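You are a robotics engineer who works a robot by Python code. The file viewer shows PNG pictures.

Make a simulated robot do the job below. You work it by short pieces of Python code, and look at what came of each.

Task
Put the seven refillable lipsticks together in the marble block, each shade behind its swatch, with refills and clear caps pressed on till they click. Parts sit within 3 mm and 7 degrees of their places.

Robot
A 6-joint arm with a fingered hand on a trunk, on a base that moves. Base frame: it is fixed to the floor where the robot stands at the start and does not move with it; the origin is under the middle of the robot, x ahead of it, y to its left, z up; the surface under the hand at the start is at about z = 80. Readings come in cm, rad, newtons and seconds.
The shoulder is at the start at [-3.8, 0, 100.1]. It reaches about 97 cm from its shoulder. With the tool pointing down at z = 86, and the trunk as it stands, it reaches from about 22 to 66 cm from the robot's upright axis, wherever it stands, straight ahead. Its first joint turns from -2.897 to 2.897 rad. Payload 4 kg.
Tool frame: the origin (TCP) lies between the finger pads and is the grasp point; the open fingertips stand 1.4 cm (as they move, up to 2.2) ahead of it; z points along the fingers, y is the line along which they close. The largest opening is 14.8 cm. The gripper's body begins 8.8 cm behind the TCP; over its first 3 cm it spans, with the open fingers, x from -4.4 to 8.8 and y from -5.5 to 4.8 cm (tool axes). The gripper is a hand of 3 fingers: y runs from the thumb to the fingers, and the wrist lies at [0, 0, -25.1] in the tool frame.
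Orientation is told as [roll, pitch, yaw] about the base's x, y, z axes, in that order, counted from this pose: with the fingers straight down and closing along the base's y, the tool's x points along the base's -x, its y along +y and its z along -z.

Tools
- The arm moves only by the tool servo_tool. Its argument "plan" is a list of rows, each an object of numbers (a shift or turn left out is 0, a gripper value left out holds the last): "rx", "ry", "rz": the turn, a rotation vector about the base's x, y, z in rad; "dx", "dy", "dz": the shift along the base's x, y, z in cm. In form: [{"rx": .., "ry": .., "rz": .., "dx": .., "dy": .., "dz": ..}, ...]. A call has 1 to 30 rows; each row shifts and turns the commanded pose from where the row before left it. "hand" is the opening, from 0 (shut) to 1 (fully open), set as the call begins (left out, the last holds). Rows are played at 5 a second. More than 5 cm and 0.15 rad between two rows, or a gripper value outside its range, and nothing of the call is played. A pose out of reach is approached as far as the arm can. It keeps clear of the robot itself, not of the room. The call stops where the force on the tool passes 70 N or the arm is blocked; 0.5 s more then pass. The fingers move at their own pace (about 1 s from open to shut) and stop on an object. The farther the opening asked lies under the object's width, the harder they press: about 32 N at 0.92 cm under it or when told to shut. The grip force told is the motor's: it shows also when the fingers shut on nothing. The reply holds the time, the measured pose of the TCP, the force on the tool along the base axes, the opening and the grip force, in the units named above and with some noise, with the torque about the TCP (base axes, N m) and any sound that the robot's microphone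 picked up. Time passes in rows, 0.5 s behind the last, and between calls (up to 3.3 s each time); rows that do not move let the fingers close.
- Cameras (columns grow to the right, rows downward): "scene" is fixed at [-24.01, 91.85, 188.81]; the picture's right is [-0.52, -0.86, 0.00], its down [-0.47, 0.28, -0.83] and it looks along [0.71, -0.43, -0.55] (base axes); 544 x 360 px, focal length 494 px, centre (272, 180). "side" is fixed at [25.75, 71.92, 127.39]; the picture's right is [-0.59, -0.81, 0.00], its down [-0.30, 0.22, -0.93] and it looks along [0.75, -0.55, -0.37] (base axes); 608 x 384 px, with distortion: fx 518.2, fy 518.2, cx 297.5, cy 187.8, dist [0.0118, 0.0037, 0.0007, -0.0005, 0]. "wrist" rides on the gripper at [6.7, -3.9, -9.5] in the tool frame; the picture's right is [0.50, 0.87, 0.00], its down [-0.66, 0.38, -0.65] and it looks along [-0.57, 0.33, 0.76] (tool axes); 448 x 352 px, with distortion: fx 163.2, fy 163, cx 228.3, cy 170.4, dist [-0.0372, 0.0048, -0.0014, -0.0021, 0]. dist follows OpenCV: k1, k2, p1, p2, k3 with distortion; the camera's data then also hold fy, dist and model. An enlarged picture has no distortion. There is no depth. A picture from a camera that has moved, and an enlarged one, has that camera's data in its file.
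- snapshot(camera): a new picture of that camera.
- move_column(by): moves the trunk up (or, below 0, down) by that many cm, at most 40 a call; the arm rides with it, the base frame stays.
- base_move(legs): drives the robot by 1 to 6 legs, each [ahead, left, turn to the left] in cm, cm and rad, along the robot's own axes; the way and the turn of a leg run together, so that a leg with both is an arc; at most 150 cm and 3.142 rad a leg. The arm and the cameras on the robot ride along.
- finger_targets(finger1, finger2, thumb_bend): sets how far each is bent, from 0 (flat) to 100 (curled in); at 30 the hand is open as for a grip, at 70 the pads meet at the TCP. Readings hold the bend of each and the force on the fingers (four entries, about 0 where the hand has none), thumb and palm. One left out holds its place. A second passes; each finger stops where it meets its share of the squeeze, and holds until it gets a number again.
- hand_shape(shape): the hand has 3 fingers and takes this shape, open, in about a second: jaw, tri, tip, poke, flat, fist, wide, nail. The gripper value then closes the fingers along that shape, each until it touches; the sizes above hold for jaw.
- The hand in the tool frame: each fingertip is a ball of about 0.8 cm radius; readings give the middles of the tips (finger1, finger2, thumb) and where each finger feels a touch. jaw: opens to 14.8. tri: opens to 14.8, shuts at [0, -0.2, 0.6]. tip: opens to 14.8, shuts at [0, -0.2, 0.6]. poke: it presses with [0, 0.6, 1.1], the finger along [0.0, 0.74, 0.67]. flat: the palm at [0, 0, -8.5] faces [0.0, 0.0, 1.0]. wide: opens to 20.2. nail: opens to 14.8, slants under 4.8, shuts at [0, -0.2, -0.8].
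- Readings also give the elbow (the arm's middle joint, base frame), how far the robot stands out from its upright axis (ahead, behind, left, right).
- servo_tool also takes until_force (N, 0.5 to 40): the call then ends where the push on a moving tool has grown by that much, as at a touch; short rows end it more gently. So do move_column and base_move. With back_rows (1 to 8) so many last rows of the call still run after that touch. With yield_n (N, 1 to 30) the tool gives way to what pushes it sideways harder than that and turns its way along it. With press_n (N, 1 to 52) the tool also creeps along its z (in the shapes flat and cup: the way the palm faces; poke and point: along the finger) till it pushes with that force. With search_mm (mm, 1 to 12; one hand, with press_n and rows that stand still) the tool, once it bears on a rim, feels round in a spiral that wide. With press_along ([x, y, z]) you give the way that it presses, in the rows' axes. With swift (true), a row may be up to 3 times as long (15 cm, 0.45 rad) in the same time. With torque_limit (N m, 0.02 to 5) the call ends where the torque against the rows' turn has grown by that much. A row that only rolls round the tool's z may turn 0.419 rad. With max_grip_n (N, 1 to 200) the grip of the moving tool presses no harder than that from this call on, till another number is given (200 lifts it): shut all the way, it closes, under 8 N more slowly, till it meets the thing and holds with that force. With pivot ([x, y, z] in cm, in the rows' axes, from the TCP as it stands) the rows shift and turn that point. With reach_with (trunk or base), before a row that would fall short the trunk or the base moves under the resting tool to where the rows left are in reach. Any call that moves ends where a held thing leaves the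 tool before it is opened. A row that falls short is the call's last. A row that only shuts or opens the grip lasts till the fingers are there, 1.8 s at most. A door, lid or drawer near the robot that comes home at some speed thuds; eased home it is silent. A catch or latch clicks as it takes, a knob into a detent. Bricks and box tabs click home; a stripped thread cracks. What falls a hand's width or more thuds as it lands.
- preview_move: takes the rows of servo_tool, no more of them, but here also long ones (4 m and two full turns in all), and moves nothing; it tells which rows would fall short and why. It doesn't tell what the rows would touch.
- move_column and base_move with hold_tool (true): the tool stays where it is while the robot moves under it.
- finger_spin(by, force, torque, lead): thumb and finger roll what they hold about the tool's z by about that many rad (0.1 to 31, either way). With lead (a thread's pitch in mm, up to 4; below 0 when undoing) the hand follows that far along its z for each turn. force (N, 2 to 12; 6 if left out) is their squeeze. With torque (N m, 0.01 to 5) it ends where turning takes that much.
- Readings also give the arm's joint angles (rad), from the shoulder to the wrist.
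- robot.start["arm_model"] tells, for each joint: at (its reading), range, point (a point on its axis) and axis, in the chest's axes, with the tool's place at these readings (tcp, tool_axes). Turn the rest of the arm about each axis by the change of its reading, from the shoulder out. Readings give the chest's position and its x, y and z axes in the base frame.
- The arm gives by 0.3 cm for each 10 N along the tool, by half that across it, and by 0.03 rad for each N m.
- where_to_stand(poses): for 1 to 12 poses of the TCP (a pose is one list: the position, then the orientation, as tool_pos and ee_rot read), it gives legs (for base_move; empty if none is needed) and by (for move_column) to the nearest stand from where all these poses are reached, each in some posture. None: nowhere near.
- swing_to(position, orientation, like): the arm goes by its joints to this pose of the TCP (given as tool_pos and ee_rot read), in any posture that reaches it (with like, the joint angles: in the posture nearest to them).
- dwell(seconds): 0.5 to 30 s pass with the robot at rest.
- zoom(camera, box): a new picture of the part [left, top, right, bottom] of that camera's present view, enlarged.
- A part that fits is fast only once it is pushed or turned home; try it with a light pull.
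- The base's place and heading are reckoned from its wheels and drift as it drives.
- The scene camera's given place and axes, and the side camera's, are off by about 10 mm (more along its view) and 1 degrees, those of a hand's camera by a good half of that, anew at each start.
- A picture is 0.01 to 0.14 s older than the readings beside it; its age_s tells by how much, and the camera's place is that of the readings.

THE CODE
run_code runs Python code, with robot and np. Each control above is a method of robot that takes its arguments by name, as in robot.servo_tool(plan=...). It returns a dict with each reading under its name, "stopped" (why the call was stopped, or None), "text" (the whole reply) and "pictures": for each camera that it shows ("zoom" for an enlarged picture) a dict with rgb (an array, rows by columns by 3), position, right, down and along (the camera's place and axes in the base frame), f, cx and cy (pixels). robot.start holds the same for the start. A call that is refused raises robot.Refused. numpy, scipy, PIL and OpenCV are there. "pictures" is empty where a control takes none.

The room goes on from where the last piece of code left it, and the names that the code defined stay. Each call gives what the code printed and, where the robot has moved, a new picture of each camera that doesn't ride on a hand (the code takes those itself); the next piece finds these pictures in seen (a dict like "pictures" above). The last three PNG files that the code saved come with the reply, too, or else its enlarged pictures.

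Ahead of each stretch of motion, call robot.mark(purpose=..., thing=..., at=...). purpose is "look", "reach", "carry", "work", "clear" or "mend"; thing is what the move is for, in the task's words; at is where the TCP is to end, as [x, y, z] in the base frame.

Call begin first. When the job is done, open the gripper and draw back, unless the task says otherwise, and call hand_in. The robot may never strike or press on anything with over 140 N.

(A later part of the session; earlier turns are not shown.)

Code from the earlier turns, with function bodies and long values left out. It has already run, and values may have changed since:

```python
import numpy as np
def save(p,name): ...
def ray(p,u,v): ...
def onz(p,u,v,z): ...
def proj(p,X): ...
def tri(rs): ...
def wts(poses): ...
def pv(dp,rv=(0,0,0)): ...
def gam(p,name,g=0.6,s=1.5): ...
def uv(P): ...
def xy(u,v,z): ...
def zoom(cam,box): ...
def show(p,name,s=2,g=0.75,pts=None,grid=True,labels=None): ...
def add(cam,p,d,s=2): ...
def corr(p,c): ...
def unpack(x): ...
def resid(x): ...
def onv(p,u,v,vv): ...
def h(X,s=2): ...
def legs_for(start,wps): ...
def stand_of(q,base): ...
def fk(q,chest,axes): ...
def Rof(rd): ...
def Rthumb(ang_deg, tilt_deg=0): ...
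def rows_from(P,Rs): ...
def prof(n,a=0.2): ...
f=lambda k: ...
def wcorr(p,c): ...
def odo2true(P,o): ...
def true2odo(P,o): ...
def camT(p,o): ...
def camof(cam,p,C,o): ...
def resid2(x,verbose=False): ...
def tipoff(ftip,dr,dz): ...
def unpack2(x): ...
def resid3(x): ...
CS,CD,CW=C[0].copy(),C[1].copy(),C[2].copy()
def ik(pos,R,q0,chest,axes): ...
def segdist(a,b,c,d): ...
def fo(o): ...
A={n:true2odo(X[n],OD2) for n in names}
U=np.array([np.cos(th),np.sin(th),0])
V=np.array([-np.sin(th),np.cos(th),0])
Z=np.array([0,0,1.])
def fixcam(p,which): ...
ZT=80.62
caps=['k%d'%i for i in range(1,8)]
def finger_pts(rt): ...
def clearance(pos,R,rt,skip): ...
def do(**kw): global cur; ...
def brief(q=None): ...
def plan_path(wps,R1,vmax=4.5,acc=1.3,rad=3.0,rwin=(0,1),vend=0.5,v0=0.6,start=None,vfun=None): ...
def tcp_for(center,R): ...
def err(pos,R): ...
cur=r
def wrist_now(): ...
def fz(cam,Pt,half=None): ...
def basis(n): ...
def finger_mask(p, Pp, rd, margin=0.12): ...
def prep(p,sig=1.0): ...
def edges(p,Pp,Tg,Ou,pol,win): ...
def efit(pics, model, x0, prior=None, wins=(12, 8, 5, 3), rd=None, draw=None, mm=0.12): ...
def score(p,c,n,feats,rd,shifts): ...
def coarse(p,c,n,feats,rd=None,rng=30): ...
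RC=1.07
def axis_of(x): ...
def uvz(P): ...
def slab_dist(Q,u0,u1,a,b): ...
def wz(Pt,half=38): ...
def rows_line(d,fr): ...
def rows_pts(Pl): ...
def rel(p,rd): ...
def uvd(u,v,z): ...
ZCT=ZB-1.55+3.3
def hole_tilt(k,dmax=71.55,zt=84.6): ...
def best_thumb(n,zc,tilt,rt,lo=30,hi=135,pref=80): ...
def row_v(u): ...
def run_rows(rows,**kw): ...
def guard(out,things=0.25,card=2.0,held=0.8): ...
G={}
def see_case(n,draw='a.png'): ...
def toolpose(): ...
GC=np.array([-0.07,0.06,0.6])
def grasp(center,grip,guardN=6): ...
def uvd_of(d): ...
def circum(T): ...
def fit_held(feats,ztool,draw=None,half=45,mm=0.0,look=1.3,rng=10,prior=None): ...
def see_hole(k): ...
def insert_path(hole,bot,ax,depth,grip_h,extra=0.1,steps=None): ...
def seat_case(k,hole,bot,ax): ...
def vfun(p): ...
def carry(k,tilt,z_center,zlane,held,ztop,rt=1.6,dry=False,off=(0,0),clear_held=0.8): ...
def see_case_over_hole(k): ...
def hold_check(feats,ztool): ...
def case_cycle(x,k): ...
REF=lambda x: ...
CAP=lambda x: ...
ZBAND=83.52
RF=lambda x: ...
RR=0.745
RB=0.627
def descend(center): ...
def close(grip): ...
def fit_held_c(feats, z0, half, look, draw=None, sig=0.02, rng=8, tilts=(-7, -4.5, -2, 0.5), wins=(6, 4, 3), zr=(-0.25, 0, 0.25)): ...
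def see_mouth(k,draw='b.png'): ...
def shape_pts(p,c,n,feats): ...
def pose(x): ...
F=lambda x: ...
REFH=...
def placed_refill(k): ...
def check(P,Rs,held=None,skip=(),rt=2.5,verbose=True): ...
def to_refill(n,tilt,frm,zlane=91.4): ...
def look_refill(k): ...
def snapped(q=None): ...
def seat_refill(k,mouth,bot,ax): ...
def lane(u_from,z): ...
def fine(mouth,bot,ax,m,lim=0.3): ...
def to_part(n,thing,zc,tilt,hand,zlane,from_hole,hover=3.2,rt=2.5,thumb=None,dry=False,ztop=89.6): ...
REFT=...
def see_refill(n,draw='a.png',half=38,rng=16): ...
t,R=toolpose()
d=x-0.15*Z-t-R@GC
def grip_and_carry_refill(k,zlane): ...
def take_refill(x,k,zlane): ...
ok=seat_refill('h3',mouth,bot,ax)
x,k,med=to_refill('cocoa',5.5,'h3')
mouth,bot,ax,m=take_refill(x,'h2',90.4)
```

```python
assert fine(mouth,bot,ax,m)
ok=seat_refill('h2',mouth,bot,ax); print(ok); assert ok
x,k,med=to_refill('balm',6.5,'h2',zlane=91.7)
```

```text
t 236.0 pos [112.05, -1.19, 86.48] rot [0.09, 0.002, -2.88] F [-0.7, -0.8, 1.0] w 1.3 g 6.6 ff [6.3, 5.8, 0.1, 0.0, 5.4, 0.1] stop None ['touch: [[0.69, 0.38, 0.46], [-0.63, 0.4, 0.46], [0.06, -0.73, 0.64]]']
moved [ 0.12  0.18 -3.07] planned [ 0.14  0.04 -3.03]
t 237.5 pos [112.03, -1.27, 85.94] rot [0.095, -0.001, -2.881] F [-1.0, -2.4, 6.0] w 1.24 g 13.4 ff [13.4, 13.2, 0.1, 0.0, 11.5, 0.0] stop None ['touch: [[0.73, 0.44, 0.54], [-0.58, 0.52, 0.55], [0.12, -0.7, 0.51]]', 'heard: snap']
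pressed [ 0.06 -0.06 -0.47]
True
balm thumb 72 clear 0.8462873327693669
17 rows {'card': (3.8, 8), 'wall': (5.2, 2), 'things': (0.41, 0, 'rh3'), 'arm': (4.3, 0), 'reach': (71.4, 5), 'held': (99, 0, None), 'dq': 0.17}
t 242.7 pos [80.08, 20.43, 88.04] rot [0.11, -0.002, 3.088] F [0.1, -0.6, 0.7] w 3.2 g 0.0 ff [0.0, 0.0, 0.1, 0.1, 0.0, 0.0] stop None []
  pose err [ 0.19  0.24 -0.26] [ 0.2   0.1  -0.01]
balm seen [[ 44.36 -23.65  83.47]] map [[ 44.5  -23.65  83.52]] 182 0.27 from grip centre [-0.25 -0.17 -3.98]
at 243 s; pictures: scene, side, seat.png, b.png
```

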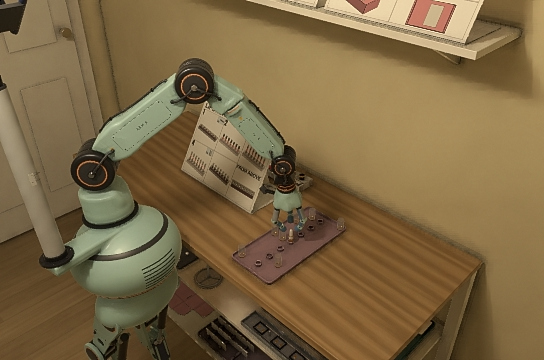

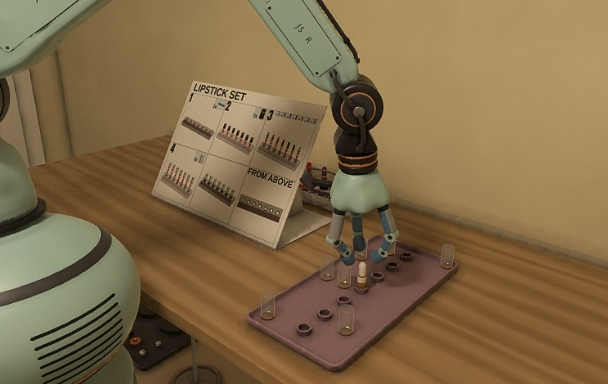

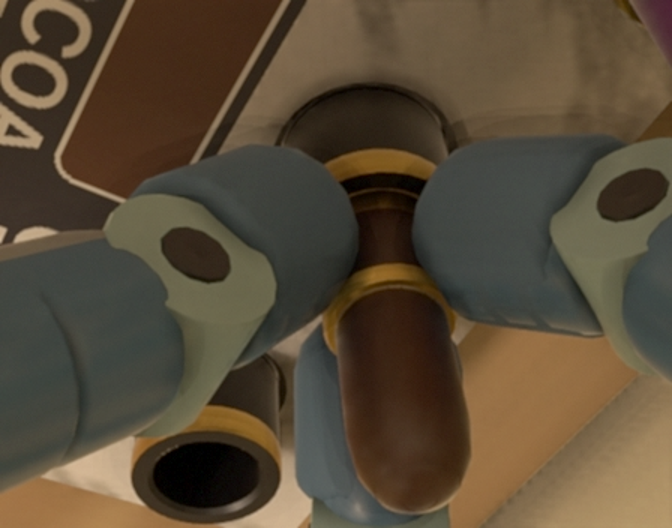

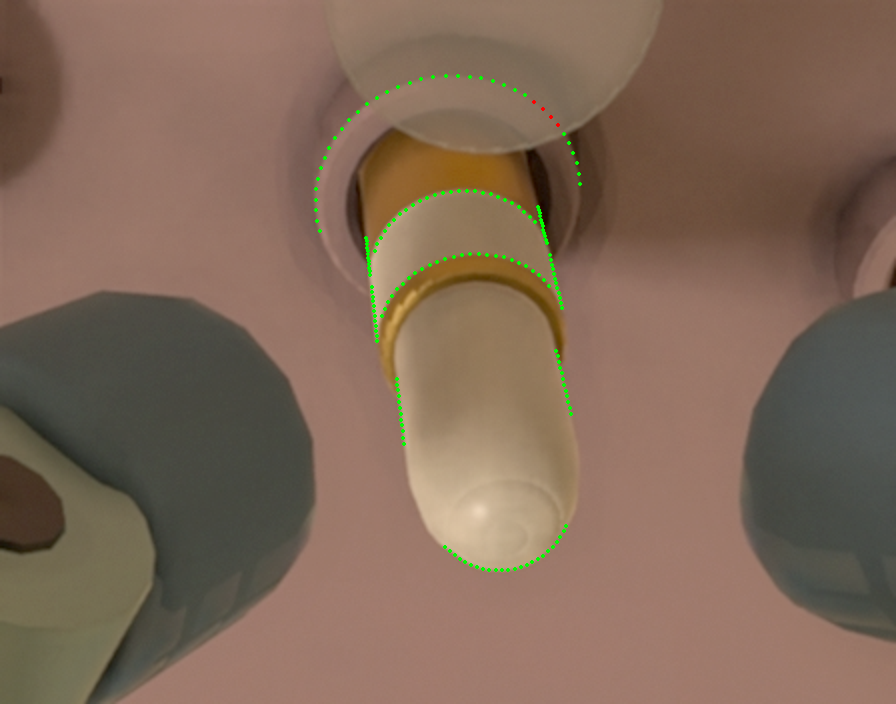

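```python
x[2]=0.5*(x[2]+ZBAND)
mouth,bot,ax,m=take_refill(x,'h1',90.4)
assert fine(mouth,bot,ax,m)
ok=seat_refill('h1',mouth,bot,ax); print(ok)
```

```text
at grasp, off [-0.08 -0.15 -0.07] by reading [-0.07 -0.26  0.01] F [0.0, -0.1, 0.8] ff [0.0, 0.0, 0.1, 0.0, 0.0, 0.1]
balm seen [[ 44.43 -23.71  83.5 ]] map [[ 44.36 -23.65  83.5 ]] 151 0.3 from grip centre [0.15 0.08 0.23]
t 245.4 pos [79.75, 19.88, 83.98] rot [0.11, -0.002, 3.088] F [-0.5, 0.4, 0.3] w 1.08 g 4.7 ff [3.0, 2.7, 0.1, 0.0, 3.9, 0.0] stop None ['mean force: [0.11, 0.44, 0.24]', 'touch: [[0.79, 0.41, 0.43], [-0.56, 0.43, 0.58], [0.09, -0.74, 0.67]]']
[[1.26, 0.68, 0.65], [-1.2, 0.67, 0.57], [0.01, -1.15, 0.6]]
16 rows {'card': (3.9, 16), 'wall': (5.6, 16), 'things': (0.85, 0, 'k4'), 'arm': (7.1, 16), 'reach': (71.1, 15), 'held': (1.48, 2, 'k4'), 'dq': 0.16}
t 249.0 pos [107.21, -2.16, 89.38] rot [0.127, -0.005, -2.881] F [0.6, 0.7, 0.1] w 0.96 g 6.3 ff [7.0, 5.3, 0.1, 0.0, 6.4, 0.0] stop None ['touch: [[0.76, 0.48, 0.41], [-0.56, 0.46, 0.54], [0.07, -0.65, 0.64]]']
  pose err [-0.17  0.06 -0.17] [-0.58  0.14 -0.01]
held: off [-0.18  0.1 ] slide 0.11 tilt [-0.77 -0.29] 86 0.14 0.142
mouth [[ 65.25 -52.81  84.63]] map [ 65.33 -52.67] 72 0.13
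bottom [[ 65.16 -52.74  85.99]] delta [ 0.09 -0.07 -1.36]
t 251.1 pos [107.47, -2.33, 87.7] rot [0.128, -0.005, -2.881] F [-0.3, 0.4, -0.4] w 0.97 g 7.5 ff [7.1, 5.9, 0.0, 0.0, 6.2, 0.0] stop stopped in row 8: the force on the tool changed by as much as was asked; the commanded pose now lies on the row's line, as far along as the tool got ['touch: [[0.66, 0.48, 0.48], [-0.52, 0.49, 0.43], [0.07, -0.56, 0.7]]', "stopped in row 8: the force on the tool changed by as much as was asked; the commanded pose now lies on the row's line, as far along as the tool got"]
moved [ 0.24 -0.   -1.69] planned [ 0.11 -0.06 -2.71]
BLOCKED
False
at 251 s; pictures: scene, side, a.png, b.png
```

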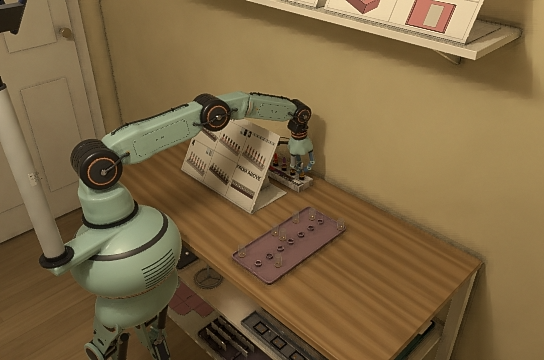

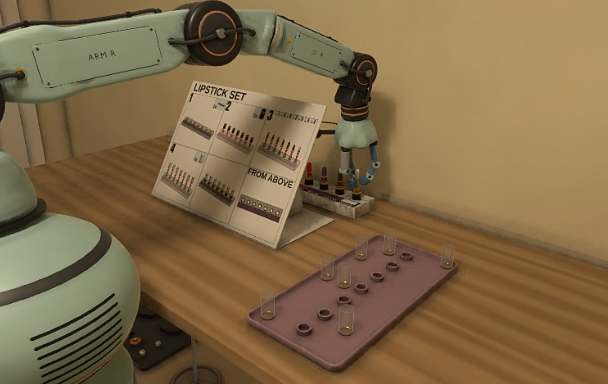

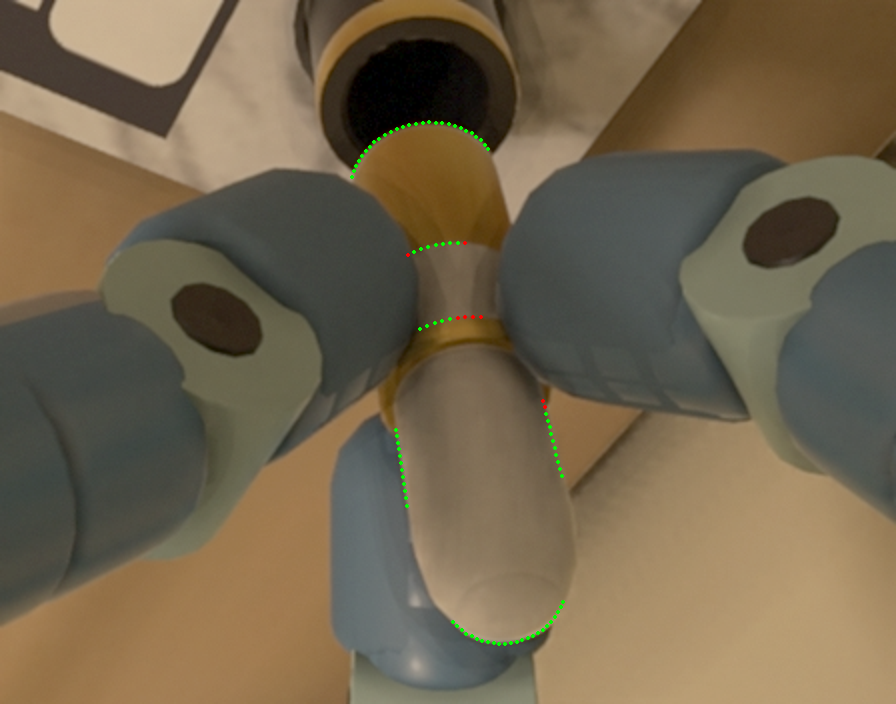

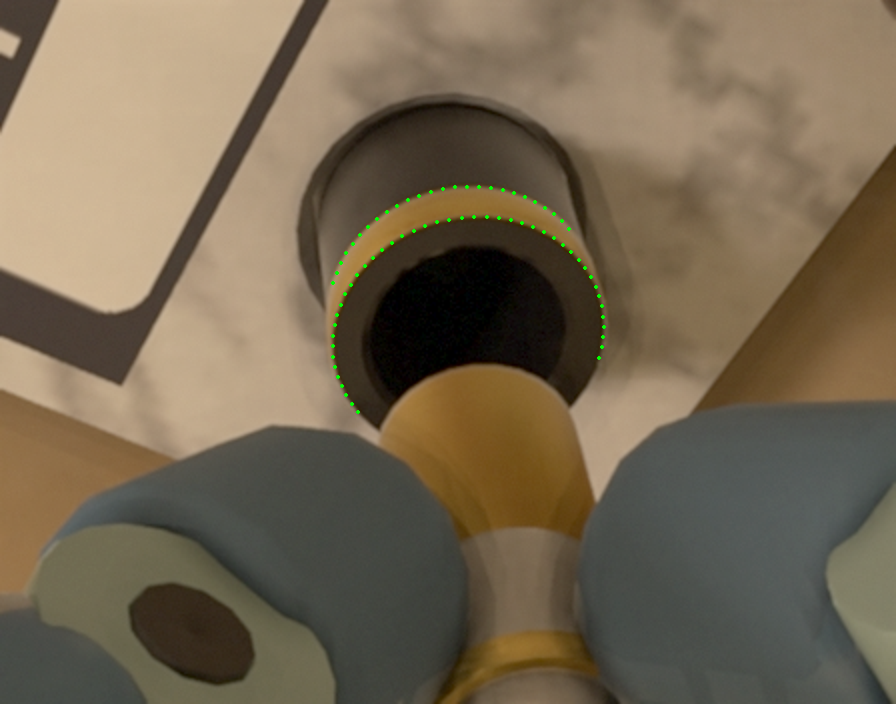

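```python
c,ax,slide,med=fit_held_c(REFH[1:],G['slide'],52,-0.3,'a.png',zr=(-0.2,-0.1,0,0.1,0.2)); print(uvz(c),uvz(c-2.9*ax))
show(wz(A['h1']+2.2*Z),'b.png')
Zd=fz('side',A['h1']+3*Z); show(Zd,'c.png')
```

```text
held: off [-0.2  0.1] slide 0.13 tilt [-0.89 -0.95] 59 0.21 0.134
[[ 65.37 -52.78  87.22]] [[ 65.41 -52.73  84.32]]
at 251 s; pictures: a.png, b.png, c.png
```

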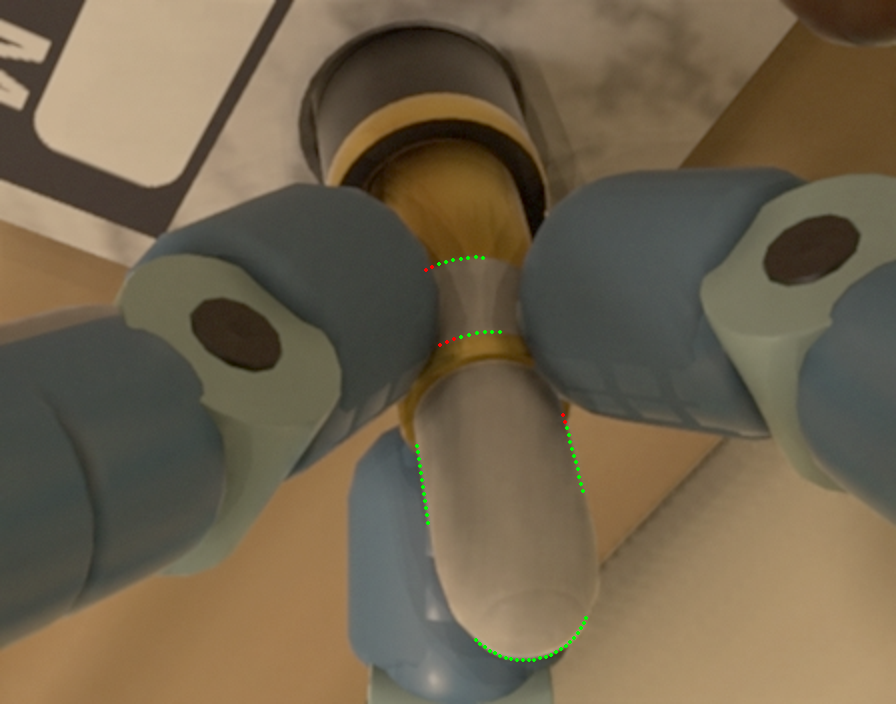

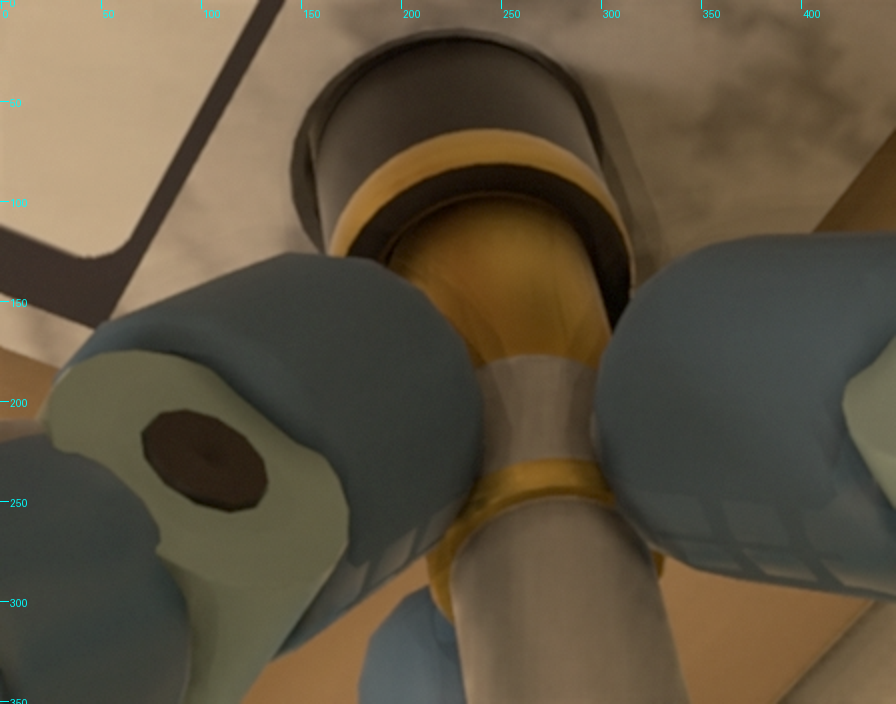

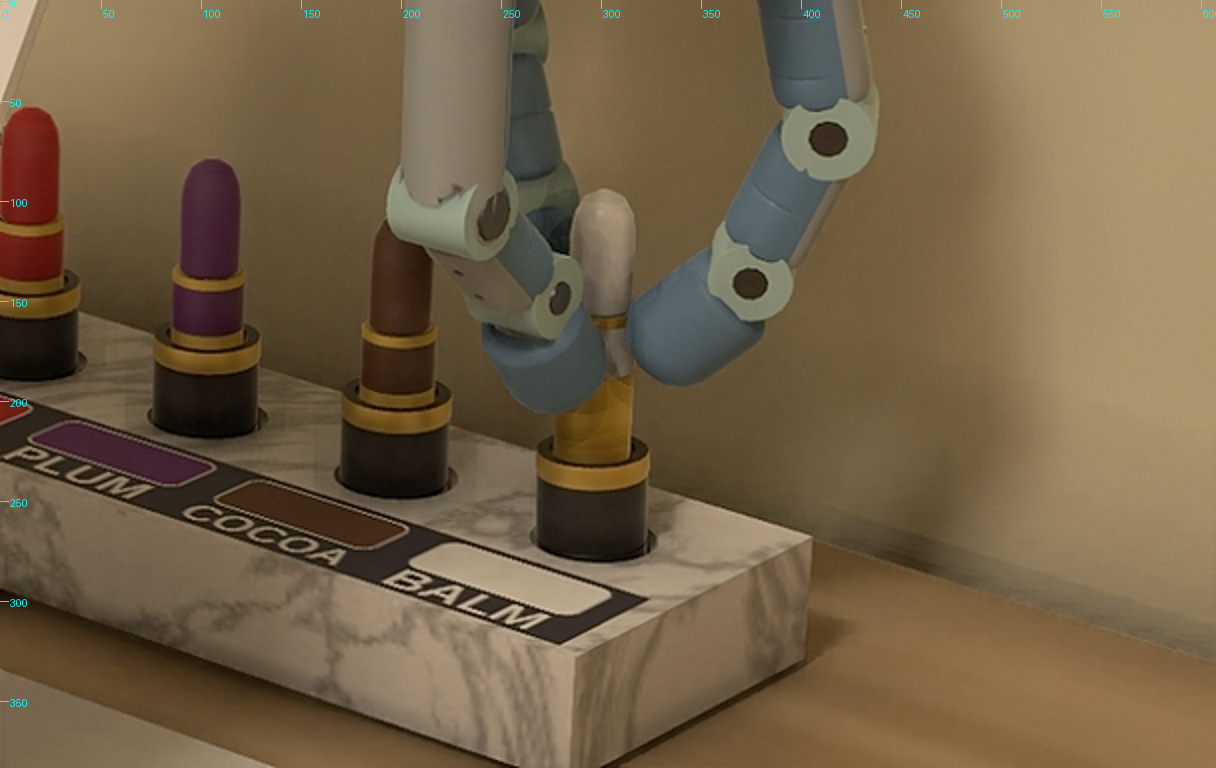

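```python
t0,_=toolpose()
do(plan=rows_pts([uvd(0,0,0),uvd(0,.01,-.25),uvd(0,.02,-.6),uvd(0,.03,-.9),uvd(0,.03,-1.1)]),until_force=5); brief(); t1,_=toolpose(); print(uvd_of(t1-t0))
assert cur['stopped'] is None and cur['contact_force'][2]<3.5
do(plan=[dict(dz=-.17),dict(dz=-.17),dict(dz=-.14),dict(dz=-.12),dict(dz=-.12),dict(dz=-.1)],until_force=14,max_grip_n=14); brief(); t2,_=toolpose(); print('pressed',uvd_of(t2-t1),snapped())
Zd=fz('side',A['h1']+3*Z); show(Zd,'c.png')
```

```text
t 252.2 pos [107.34, -2.24, 86.72] rot [0.128, -0.005, -2.881] F [-0.1, -1.1, 0.5] w 0.97 g 7.0 ff [7.0, 6.1, 0.0, 0.0, 6.3, 0.0] stop None ['touch: [[0.72, 0.53, 0.52], [-0.63, 0.51, 0.51], [0.07, -0.49, 0.72]]']
[-0.04 -0.09 -1.18]
t 253.8 pos [107.31, -2.15, 86.09] rot [0.132, -0.006, -2.881] F [-3.0, -0.9, 5.7] w 1.08 g 14.2 ff [13.6, 12.5, 0.0, 0.0, 13.2, 0.0] stop None ['touch: [[0.67, 0.5, 0.45], [-0.6, 0.49, 0.48], [0.02, -0.49, 0.53]]', 'heard: snap']
pressed [-0.15  0.17 -0.36] True
at 254 s; pictures: scene, side, c.png
```

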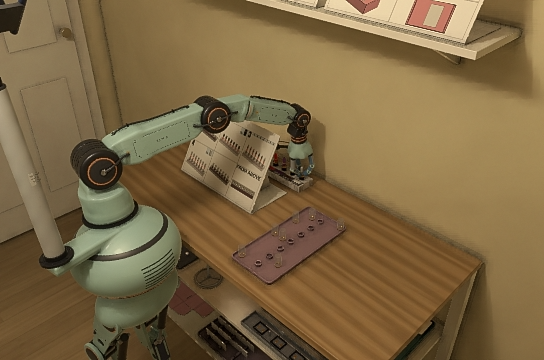

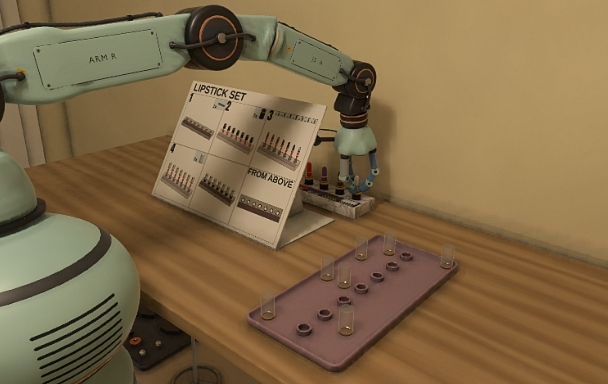

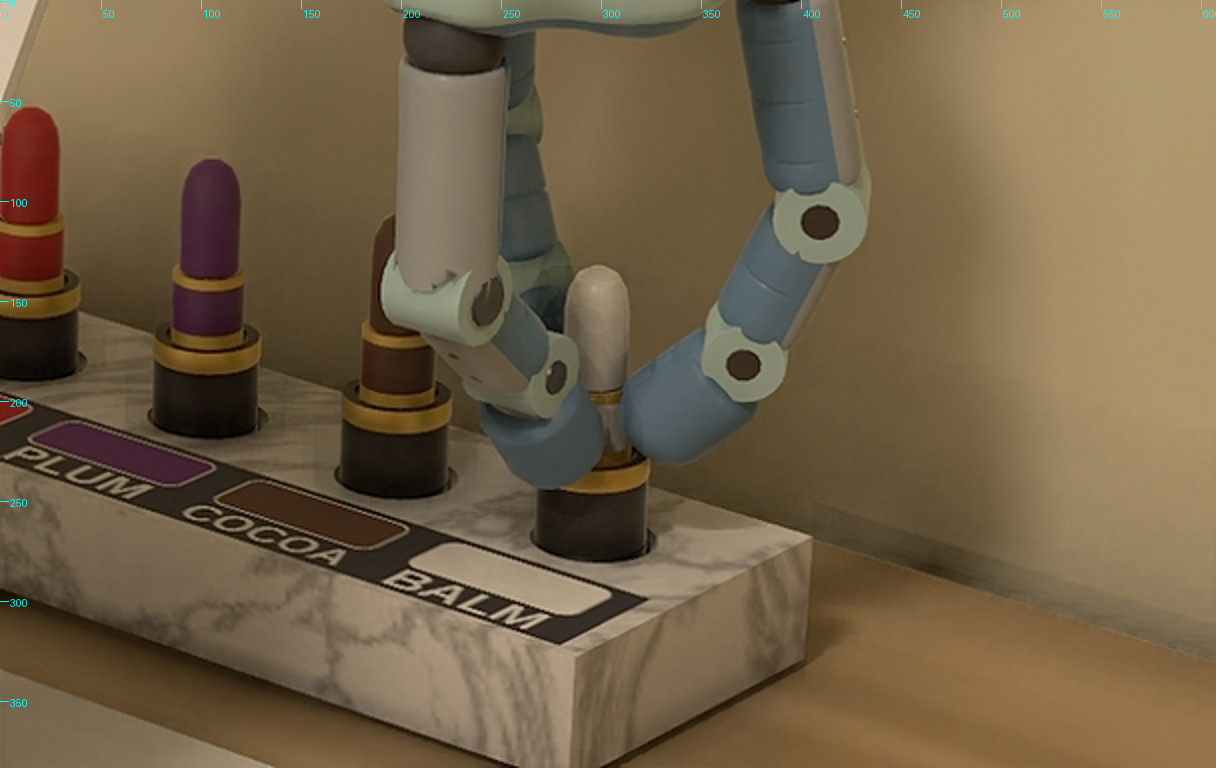

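```python
placed_refill('h1')
for n in caps: A[n]=np.r_[A[n][:2],ZT]+uvd(-0.03,-0.12,0)
RK=1.066
CAPT=[('c',0,RK,'near',0),('c',0.25,RK,'all',0),('c',0.25,0.778,'all',0),('s',0.8,3.6,RK,0),('c',4.1,RK,'far',0)]
def see_cap(n,draw='b.png',half=42,rng=18):
    c=np.r_[A[n][:2],ZT]; p=wcorr(wz(c+2.1*Z,half),CW); c0=coarse(p,c,Z,CAPT,cur,rng)
    x,k,med=efit([p],lambda x:[(x[:3],Z,CAPT)],c0,prior=[1,1,.015],wins=(5,3,3),rd=cur,draw=draw,mm=0.05)
    t,R=toolpose(); print(n,'seen',uvz(x),'map',uvz(A[n]),k,round(med,2),'from grip centre',uvd_of(x-t-R@GC))
    assert abs(x[2]-ZT)<0.3; return x,k,med
def to_cap(n,tilt,frm,zlane=91.8):
    to_part(n,'clear cap',83.4,tilt,0.23,zlane,frm,hover=3.6,rt=2.5,ztop=90.6)
    return see_cap(n)
x,k,med=to_cap('k6',8.5,'h1')
Zd=fz('side',A['h2']+3*Z); show(Zd,'c.png',s=1.5)
```

```text
k6 thumb 87 clear 1.1616952099289426
12 rows {'card': (3.2, 0), 'wall': (5.8, 0), 'things': (0.24, 0, 'rh2'), 'arm': (4.2, 0), 'reach': (70.8, 0), 'held': (99, 0, None), 'dq': 0.13}
Traceback (most recent call last):
  File "code80", line 14, in <module>
    x,k,med=to_cap('k6',8.5,'h1')
            ~~~~~~^^^^^^^^^^^^^^^
  File "code80", line 12, in to_cap
    to_part(n,'clear cap',83.4,tilt,0.23,zlane,frm,hover=3.6,rt=2.5,ztop=90.6)
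    ~~~~~~~^^^^^^^^^^^^^^^^^^^^^^^^^^^^^^^^^^^^^^^^^^^^^^^^^^^^^^^^^^^^^^^^^^^
  File "code72", line 14, in to_part
    rows,P,Rs=mk(); out=check(P,Rs,skip=[n,from_hole],rt=rt); guard(out)
                                                              ~~~~~^^^^^
  File "code43", line 28, in guard
    assert out['card'][0]>=card and out['wall'][0]>1.5 and out['things'][0]>=things and out['arm'][0]>1.5 and out['reach'][0]<72.25 and out['held'][0]>=held and out['dq']<0.35,out
           ^^^^^^^^^^^^^^^^^^^^^^^^^^^^^^^^^^^^^^^^^^^^^^^^^^^^^^^^^^^^^^^^^^^^^^^^^^^^^^^^^^^^^^^^^^^^^^^^^^^^^^^^^^^^^^^^^^^^^^^^^^^^^^^^^^^^^^^^^^^^^^^^^^^^^^^^^^^^^^^^^^^^
AssertionError: {'card': (np.float64(3.2), 0), 'wall': (np.float64(5.8), 0), 'things': (np.float64(0.24), 0, 'rh2'), 'arm': (np.float64(4.2), 0), 'reach': (np.float64(70.8), 0), 'held': (99, 0, None), 'dq': np.float64(0.13)}
at 254 s; pictures: none, as the robot has not moved
```

```python
def to_cap(n,tilt,frm,zlane=91.8):
    to_part(n,'clear cap',83.4,tilt,0.212,zlane,frm,hover=3.6,rt=2.39,ztop=90.6)
    return see_cap(n)
x,k,med=to_cap('k6',8.5,'h1')
Zd=fz('side',A['h2']+3*Z); show(Zd,'c.png',s=1.5)
```

```text
k6 thumb 87 clear 1.2053375819827599
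12 rows {'card': (3.2, 0), 'wall': (5.8, 0), 'things': (0.25, 0, 'rh2'), 'arm': (4.2, 0), 'reach': (70.8, 0), 'held': (99, 0, None), 'dq': 0.13}
t 258.0 pos [86.76, 6.86, 87.17] rot [0.145, -0.003, -2.929] F [1.1, 0.2, -0.3] w 3.37 g 0.0 ff [0.0, 0.0, 0.1, 0.1, 0.0, 0.1] stop None []
  pose err [-0.11  0.01 -0.42] [0.15 0.21 0.24]
k6 seen [[ 47.78 -38.33  80.72]] map [[ 47.82 -38.36  80.62]] 200 0.31 from grip centre [ 0.17  0.03 -6.  ]
at 258 s; pictures: scene, side, b.png, c.png
```

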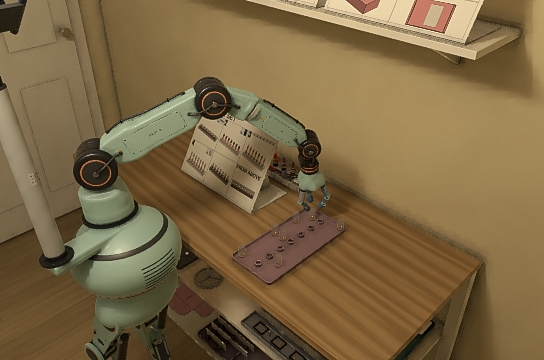

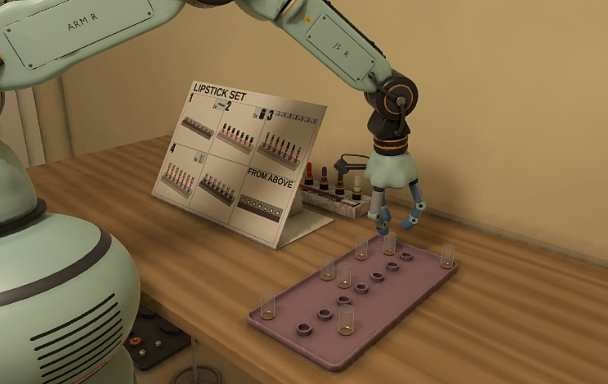

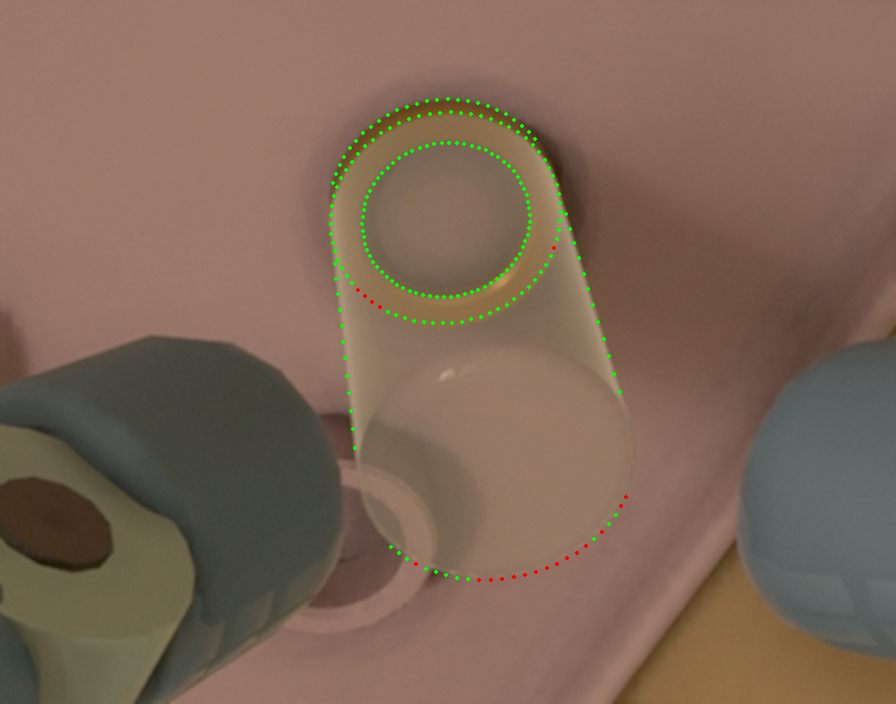

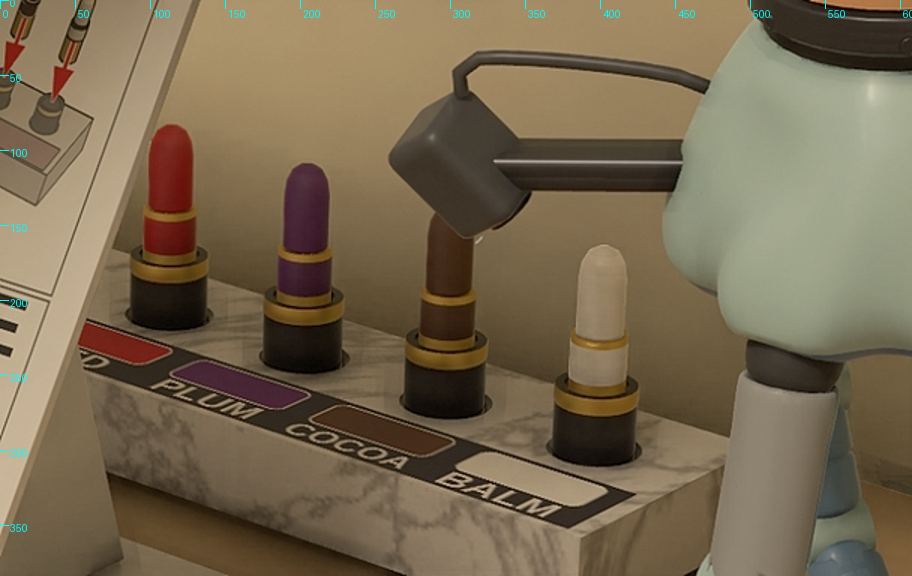

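```python
def take_cap(x,k):
    n=G['n']; x=x.copy(); x[2]=0.5*(x[2]+ZT); A[n]=x.copy(); descend(x+2.8*Z)
    x2,kk,med=see_cap(n,None,half=50); t,R=toolpose(); d=x2-t-R@GC
    assert med<0.6 and np.linalg.norm(d[:2])<0.35 and -3.1<d[2]<-2.5,d
    close(7); assert 1.3<cur['grip_width']<2.3 and min(cur['finger forces'][i] for i in (0,1,4))>1.5
    cc,_=circum(cur['fingertips']); G['drop']=4.7; G['slide']=d[2]
    carry(k,hole_tilt(k,zt=88.1),92.15,93.5,(3.5,1.08),91.8,rt=1.6,off=(-cc[0]+0.0,cc[1]+0.2),clear_held=0.7)
take_cap(x,'h1')
t,R=toolpose(); show(wz(t-2.5*Z,52),'a.png'); show(wz(A['h1']+3.5*Z),'b.png')
Zd=fz('side',A['h1']+6*Z); show(Zd,'c.png')
```

```text
at grasp, off [ 0.17 -0.27 -0.18] by reading [ 0.16 -0.13  0.01] F [-0.9, -0.5, 0.0] ff [0.0, 0.0, 0.0, 0.0, 0.0, 0.0]
k6 seen [[ 47.97 -38.55  80.52]] map [[ 47.78 -38.33  80.67]] 220 0.35 from grip centre [ 0.02  0.05 -2.77]
t 260.7 pos [87.01, 6.79, 84.08] rot [0.145, -0.005, -2.929] F [0.3, 0.4, 0.0] w 2.0 g 7.1 ff [5.3, 5.6, 0.0, 0.0, 5.1, 0.0] stop None ['mean force: [0.08, 0.02, 0.22]', 'touch: [[0.76, 0.49, 0.47], [-1.11, 0.58, 0.48], [-0.02, -0.95, 0.62]]']
[[1.28, 0.79, 0.45], [-1.43, 0.92, 0.56], [0.0, -1.46, 0.56]]
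12 rows {'card': (2.9, 7), 'wall': (5.6, 12), 'things': (1.6, 0, 'k5'), 'arm': (9.8, 12), 'reach': (71.2, 12), 'held': (0.85, 12, 'rh1'), 'dq': 0.14}
t 263.5 pos [107.65, -2.11, 92.79] rot [0.116, -0.001, -2.887] F [0.1, 0.1, -0.2] w 1.99 g 7.2 ff [5.3, 5.5, 0.1, 0.0, 5.1, 0.1] stop None ['touch: [[0.79, 0.46, 0.48], [-1.11, 0.61, 0.54], [0.01, -0.99, 0.57]]']
  pose err [0.14 0.06 0.04] [-0.16  0.02 -0.35]
at 264 s; pictures: scene, side, a.png, b.png, c.png
```

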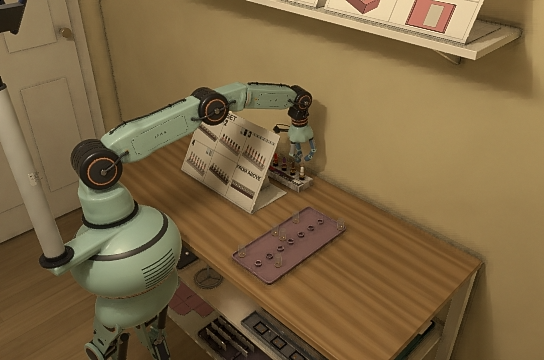

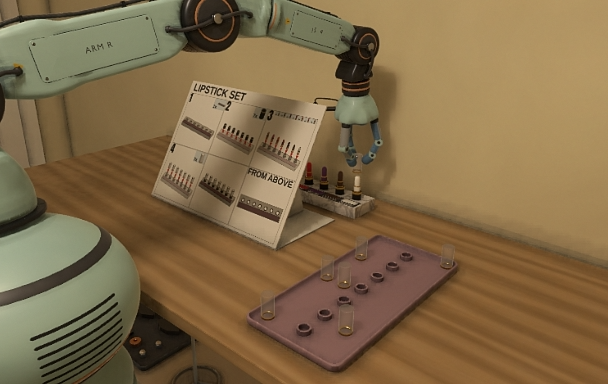

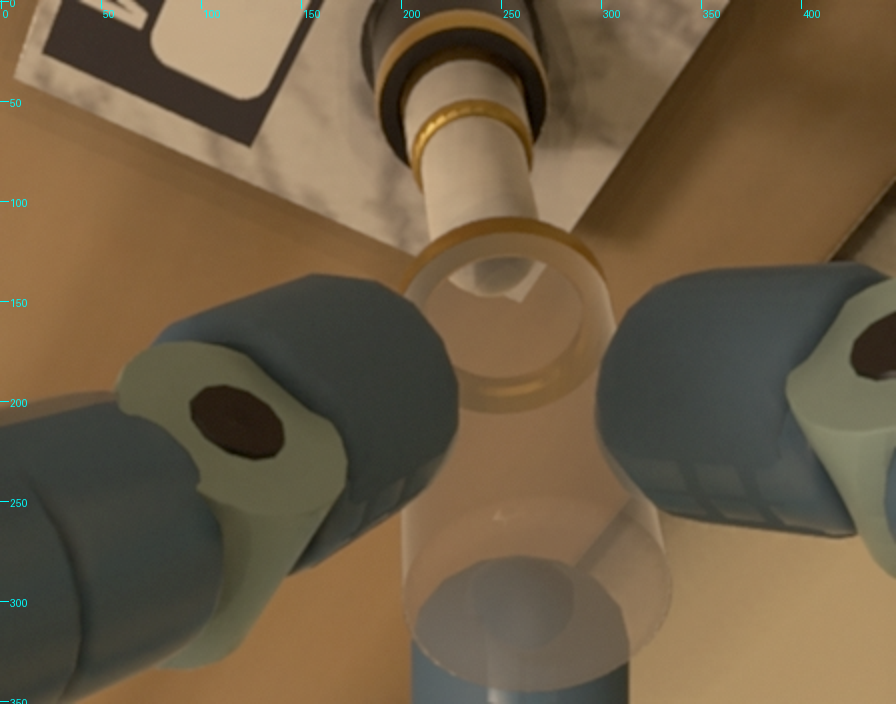

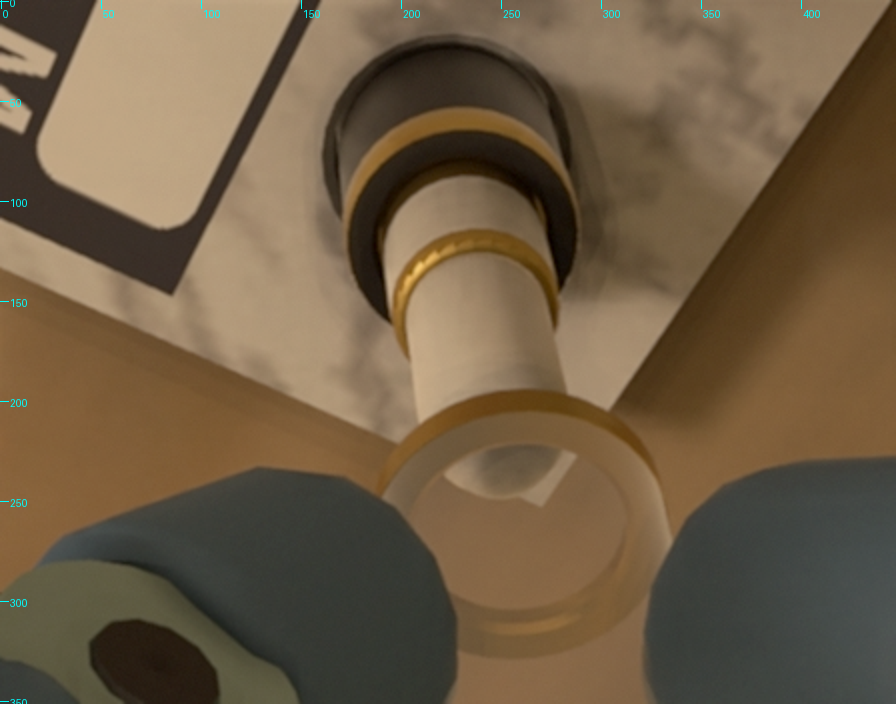

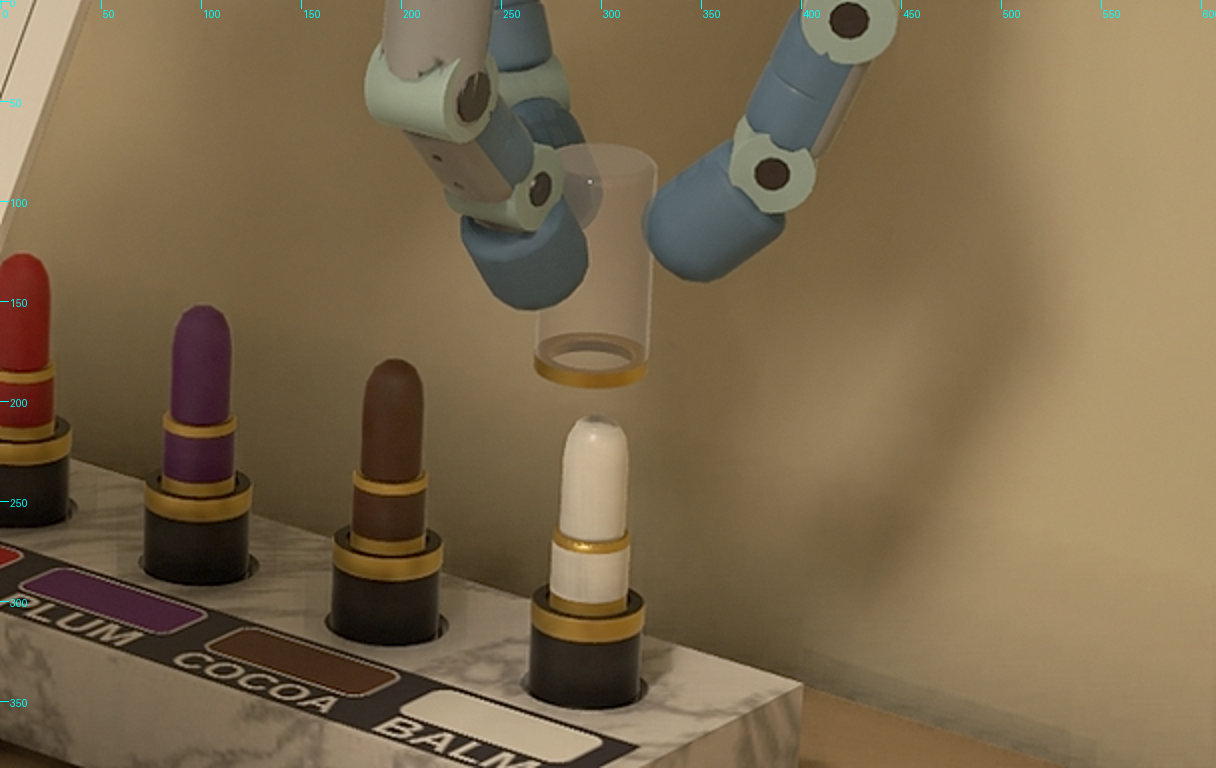

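```python
CAPH=[('c',0,RK,(-70,70),0),('c',0.25,RK,(-70,70),0),('c',0.25,RK,(130,230),0),('c',0.25,0.778,(-70,70),0),('c',0.0,0.778,(120,240),0),('s',2.9,3.8,RK,0),('c',4.08,RK,(120,240),0)]
LIP=[('c',0,RC,(-120,120),1),('c',-0.47,RC,'near',-1),('c',0.22,RR,(-50,50),0),('c',1.2,RR,(-50,50),0),('s',0.6,1.1,RR,0),('s',1.6,2.2,RB,0)]
def see_lip(k,draw='b.png'):
    c=np.r_[A[k][:2],ZCT]; p=wcorr(wz(c+1.0*Z),CW); c0=coarse(p,c,Z,LIP[:2],cur,22)
    x,n,med=efit([p],lambda x:[(x[:3],axis_of(x),LIP)],[*c0,0,0],prior=[1,1,.03,.01,.01],wins=(5,4,3,2),rd=cur,draw=draw,mm=0.0); la=axis_of(x)
    print('case top',uvz(x[:3]),'map',uv(A[k]),'tilt',np.degrees([la@U,la@V]),n,round(med,2)); return x[:3],la,med
def look_cap(k):
    c,ax,slide,med=fit_held_c(CAPH,G['slide'],50,-0.7,'a.png',zr=(-0.2,-0.1,0,0.1,0.2),tilts=(-7,-5,-3,-1))
    top,la,m2=see_lip(k); print('cap foot',uvz(c),'delta',uvd_of(top-c)); G['slide']=slide
    return top,la,c,ax,max(med,m2)
top,la,bot,ax,m=look_cap('h1')
```

```text
held: off [ 0.09 -0.07] slide -2.61 tilt [0.43 2.89] 138 0.33 0.12
case top [[ 65.28 -52.62  84.59]] map [ 65.33 -52.67] tilt [-0.88 -0.79] 162 0.25
cap foot [[ 65.53 -52.47  89.53]] delta [-0.25 -0.14 -4.94]
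at 264 s; pictures: a.png, b.png
```

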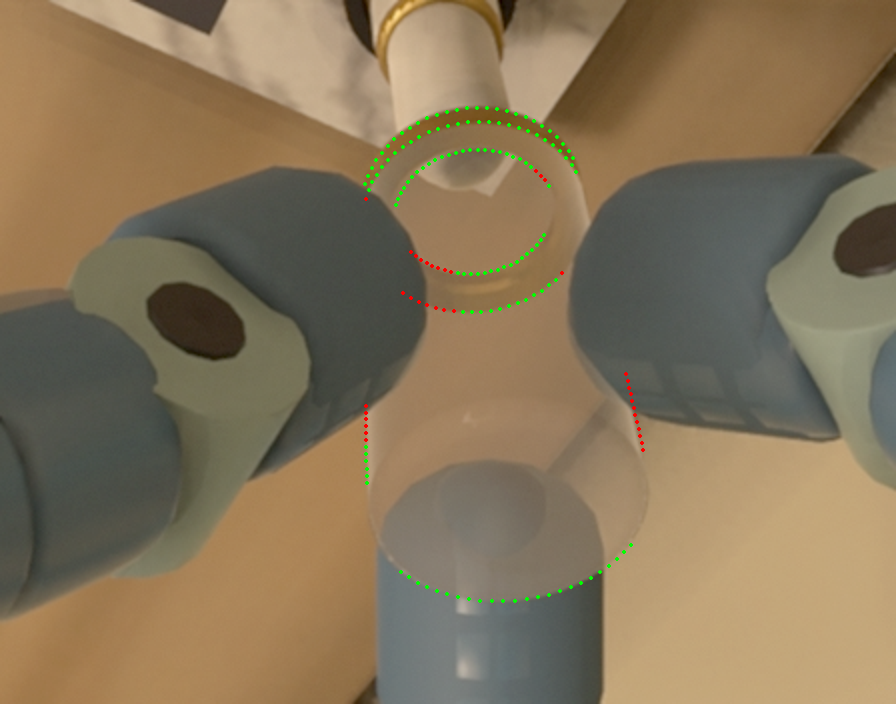

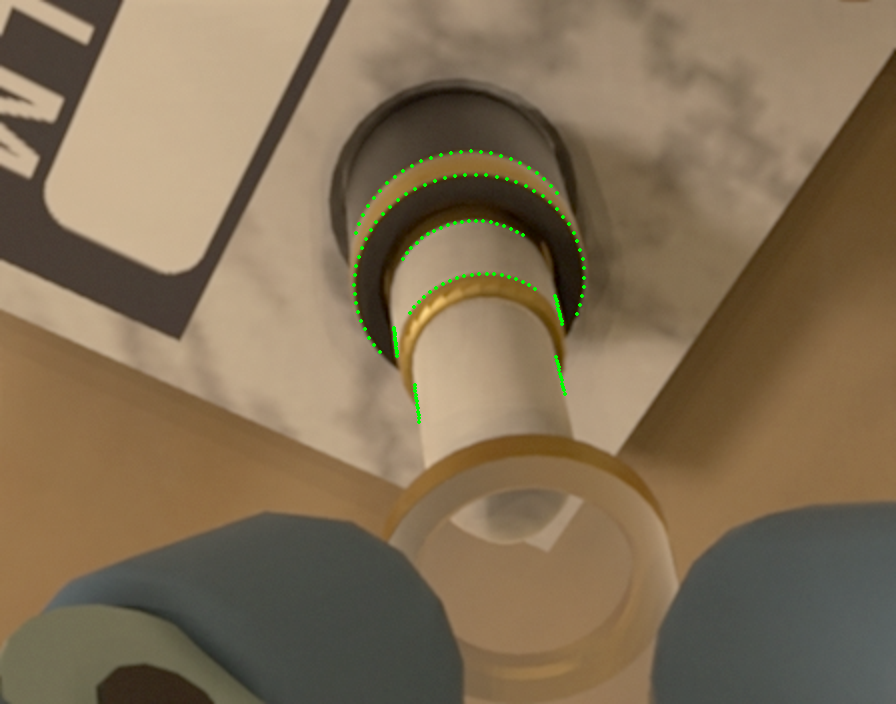

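```python
Zd=fz('side',A['h1']+6*Z); Zs=fz('scene',A['h1']+6*Z)
o_=uvd(-0.2,0.62,0)
c0=coarse(Zd,top+o_,Z,LIP[:2],None,14)
xl,n,med=efit([Zd,Zs],lambda x:[(np.r_[x[:2],ZCT],Z,LIP[:2])],c0[:2],wins=(4,3,2)); print('case',uv(xl),n,med)
CAPS=[('c',0,RK,(-75,75),0),('c',0.25,RK,'all',0),('s',0.4,1.4,RK,0),('s',2.9,3.8,RK,0),('c',4.08,RK,(120,240),0)]
sh_=np.r_[xl,ZCT]-top
xc,n,med=efit([Zd,Zs],lambda x:[(x[:3],ax,CAPS)],bot+sh_-0.15*Z-0.1*U,prior=[.1,.1,.3],wins=(6,4,3,2),rd=cur,draw='c.png'); print('cap',uvz(xc),n,med,'delta',uvd_of(np.r_[xl,ZCT]-xc))
t,R=toolpose(); cc,_=circum(cur['fingertips']); g=t+R@np.array([cc[0]+0.025,cc[1]+0.10,0.6]); p=wcorr(wz(g-0.7*Z,50),CW)
def CF(r,ri,H): return [('c',0,r,(-70,70),0),('c',0.25,r,(-70,70),0),('c',0.25,r,(130,230),0),('c',0.25,ri,(-70,70),0),('c',0.0,ri,(120,240),0),('s',2.9,3.8,r,0),('c',H,r,(120,240),0)]
def pose2(x):
    n=np.array([x[1],x[2],1.]); n/=np.linalg.norm(n); return g+x[0]*n,n
x,n,med=efit([p],lambda x:[(*pose2(x),CF(*x[3:6]))],[-2.8,*(ax[:2]/ax[2]),1.08,0.79,4.1],wins=(6,4,3),rd=cur,mm=0.0,draw='a.png'); c_,a_=pose2(x)
print(x.round(3).tolist(),med,np.degrees([a_@U,a_@V]),'delta',uvd_of(top-c_))
```

```text
case [ 65.18 -52.19] 148 0.18431270550643863
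cap [[ 65.3  -52.09  89.48]] 283 0.4771723324496225 delta [-0.12 -0.11 -4.78]
[-2.636, -0.027, 0.016, 1.087, 0.817, 3.975] 0.2616853571710687 [-1.25  1.27] delta [-0.23 -0.15 -4.92]
at 264 s; pictures: c.png, a.png
```

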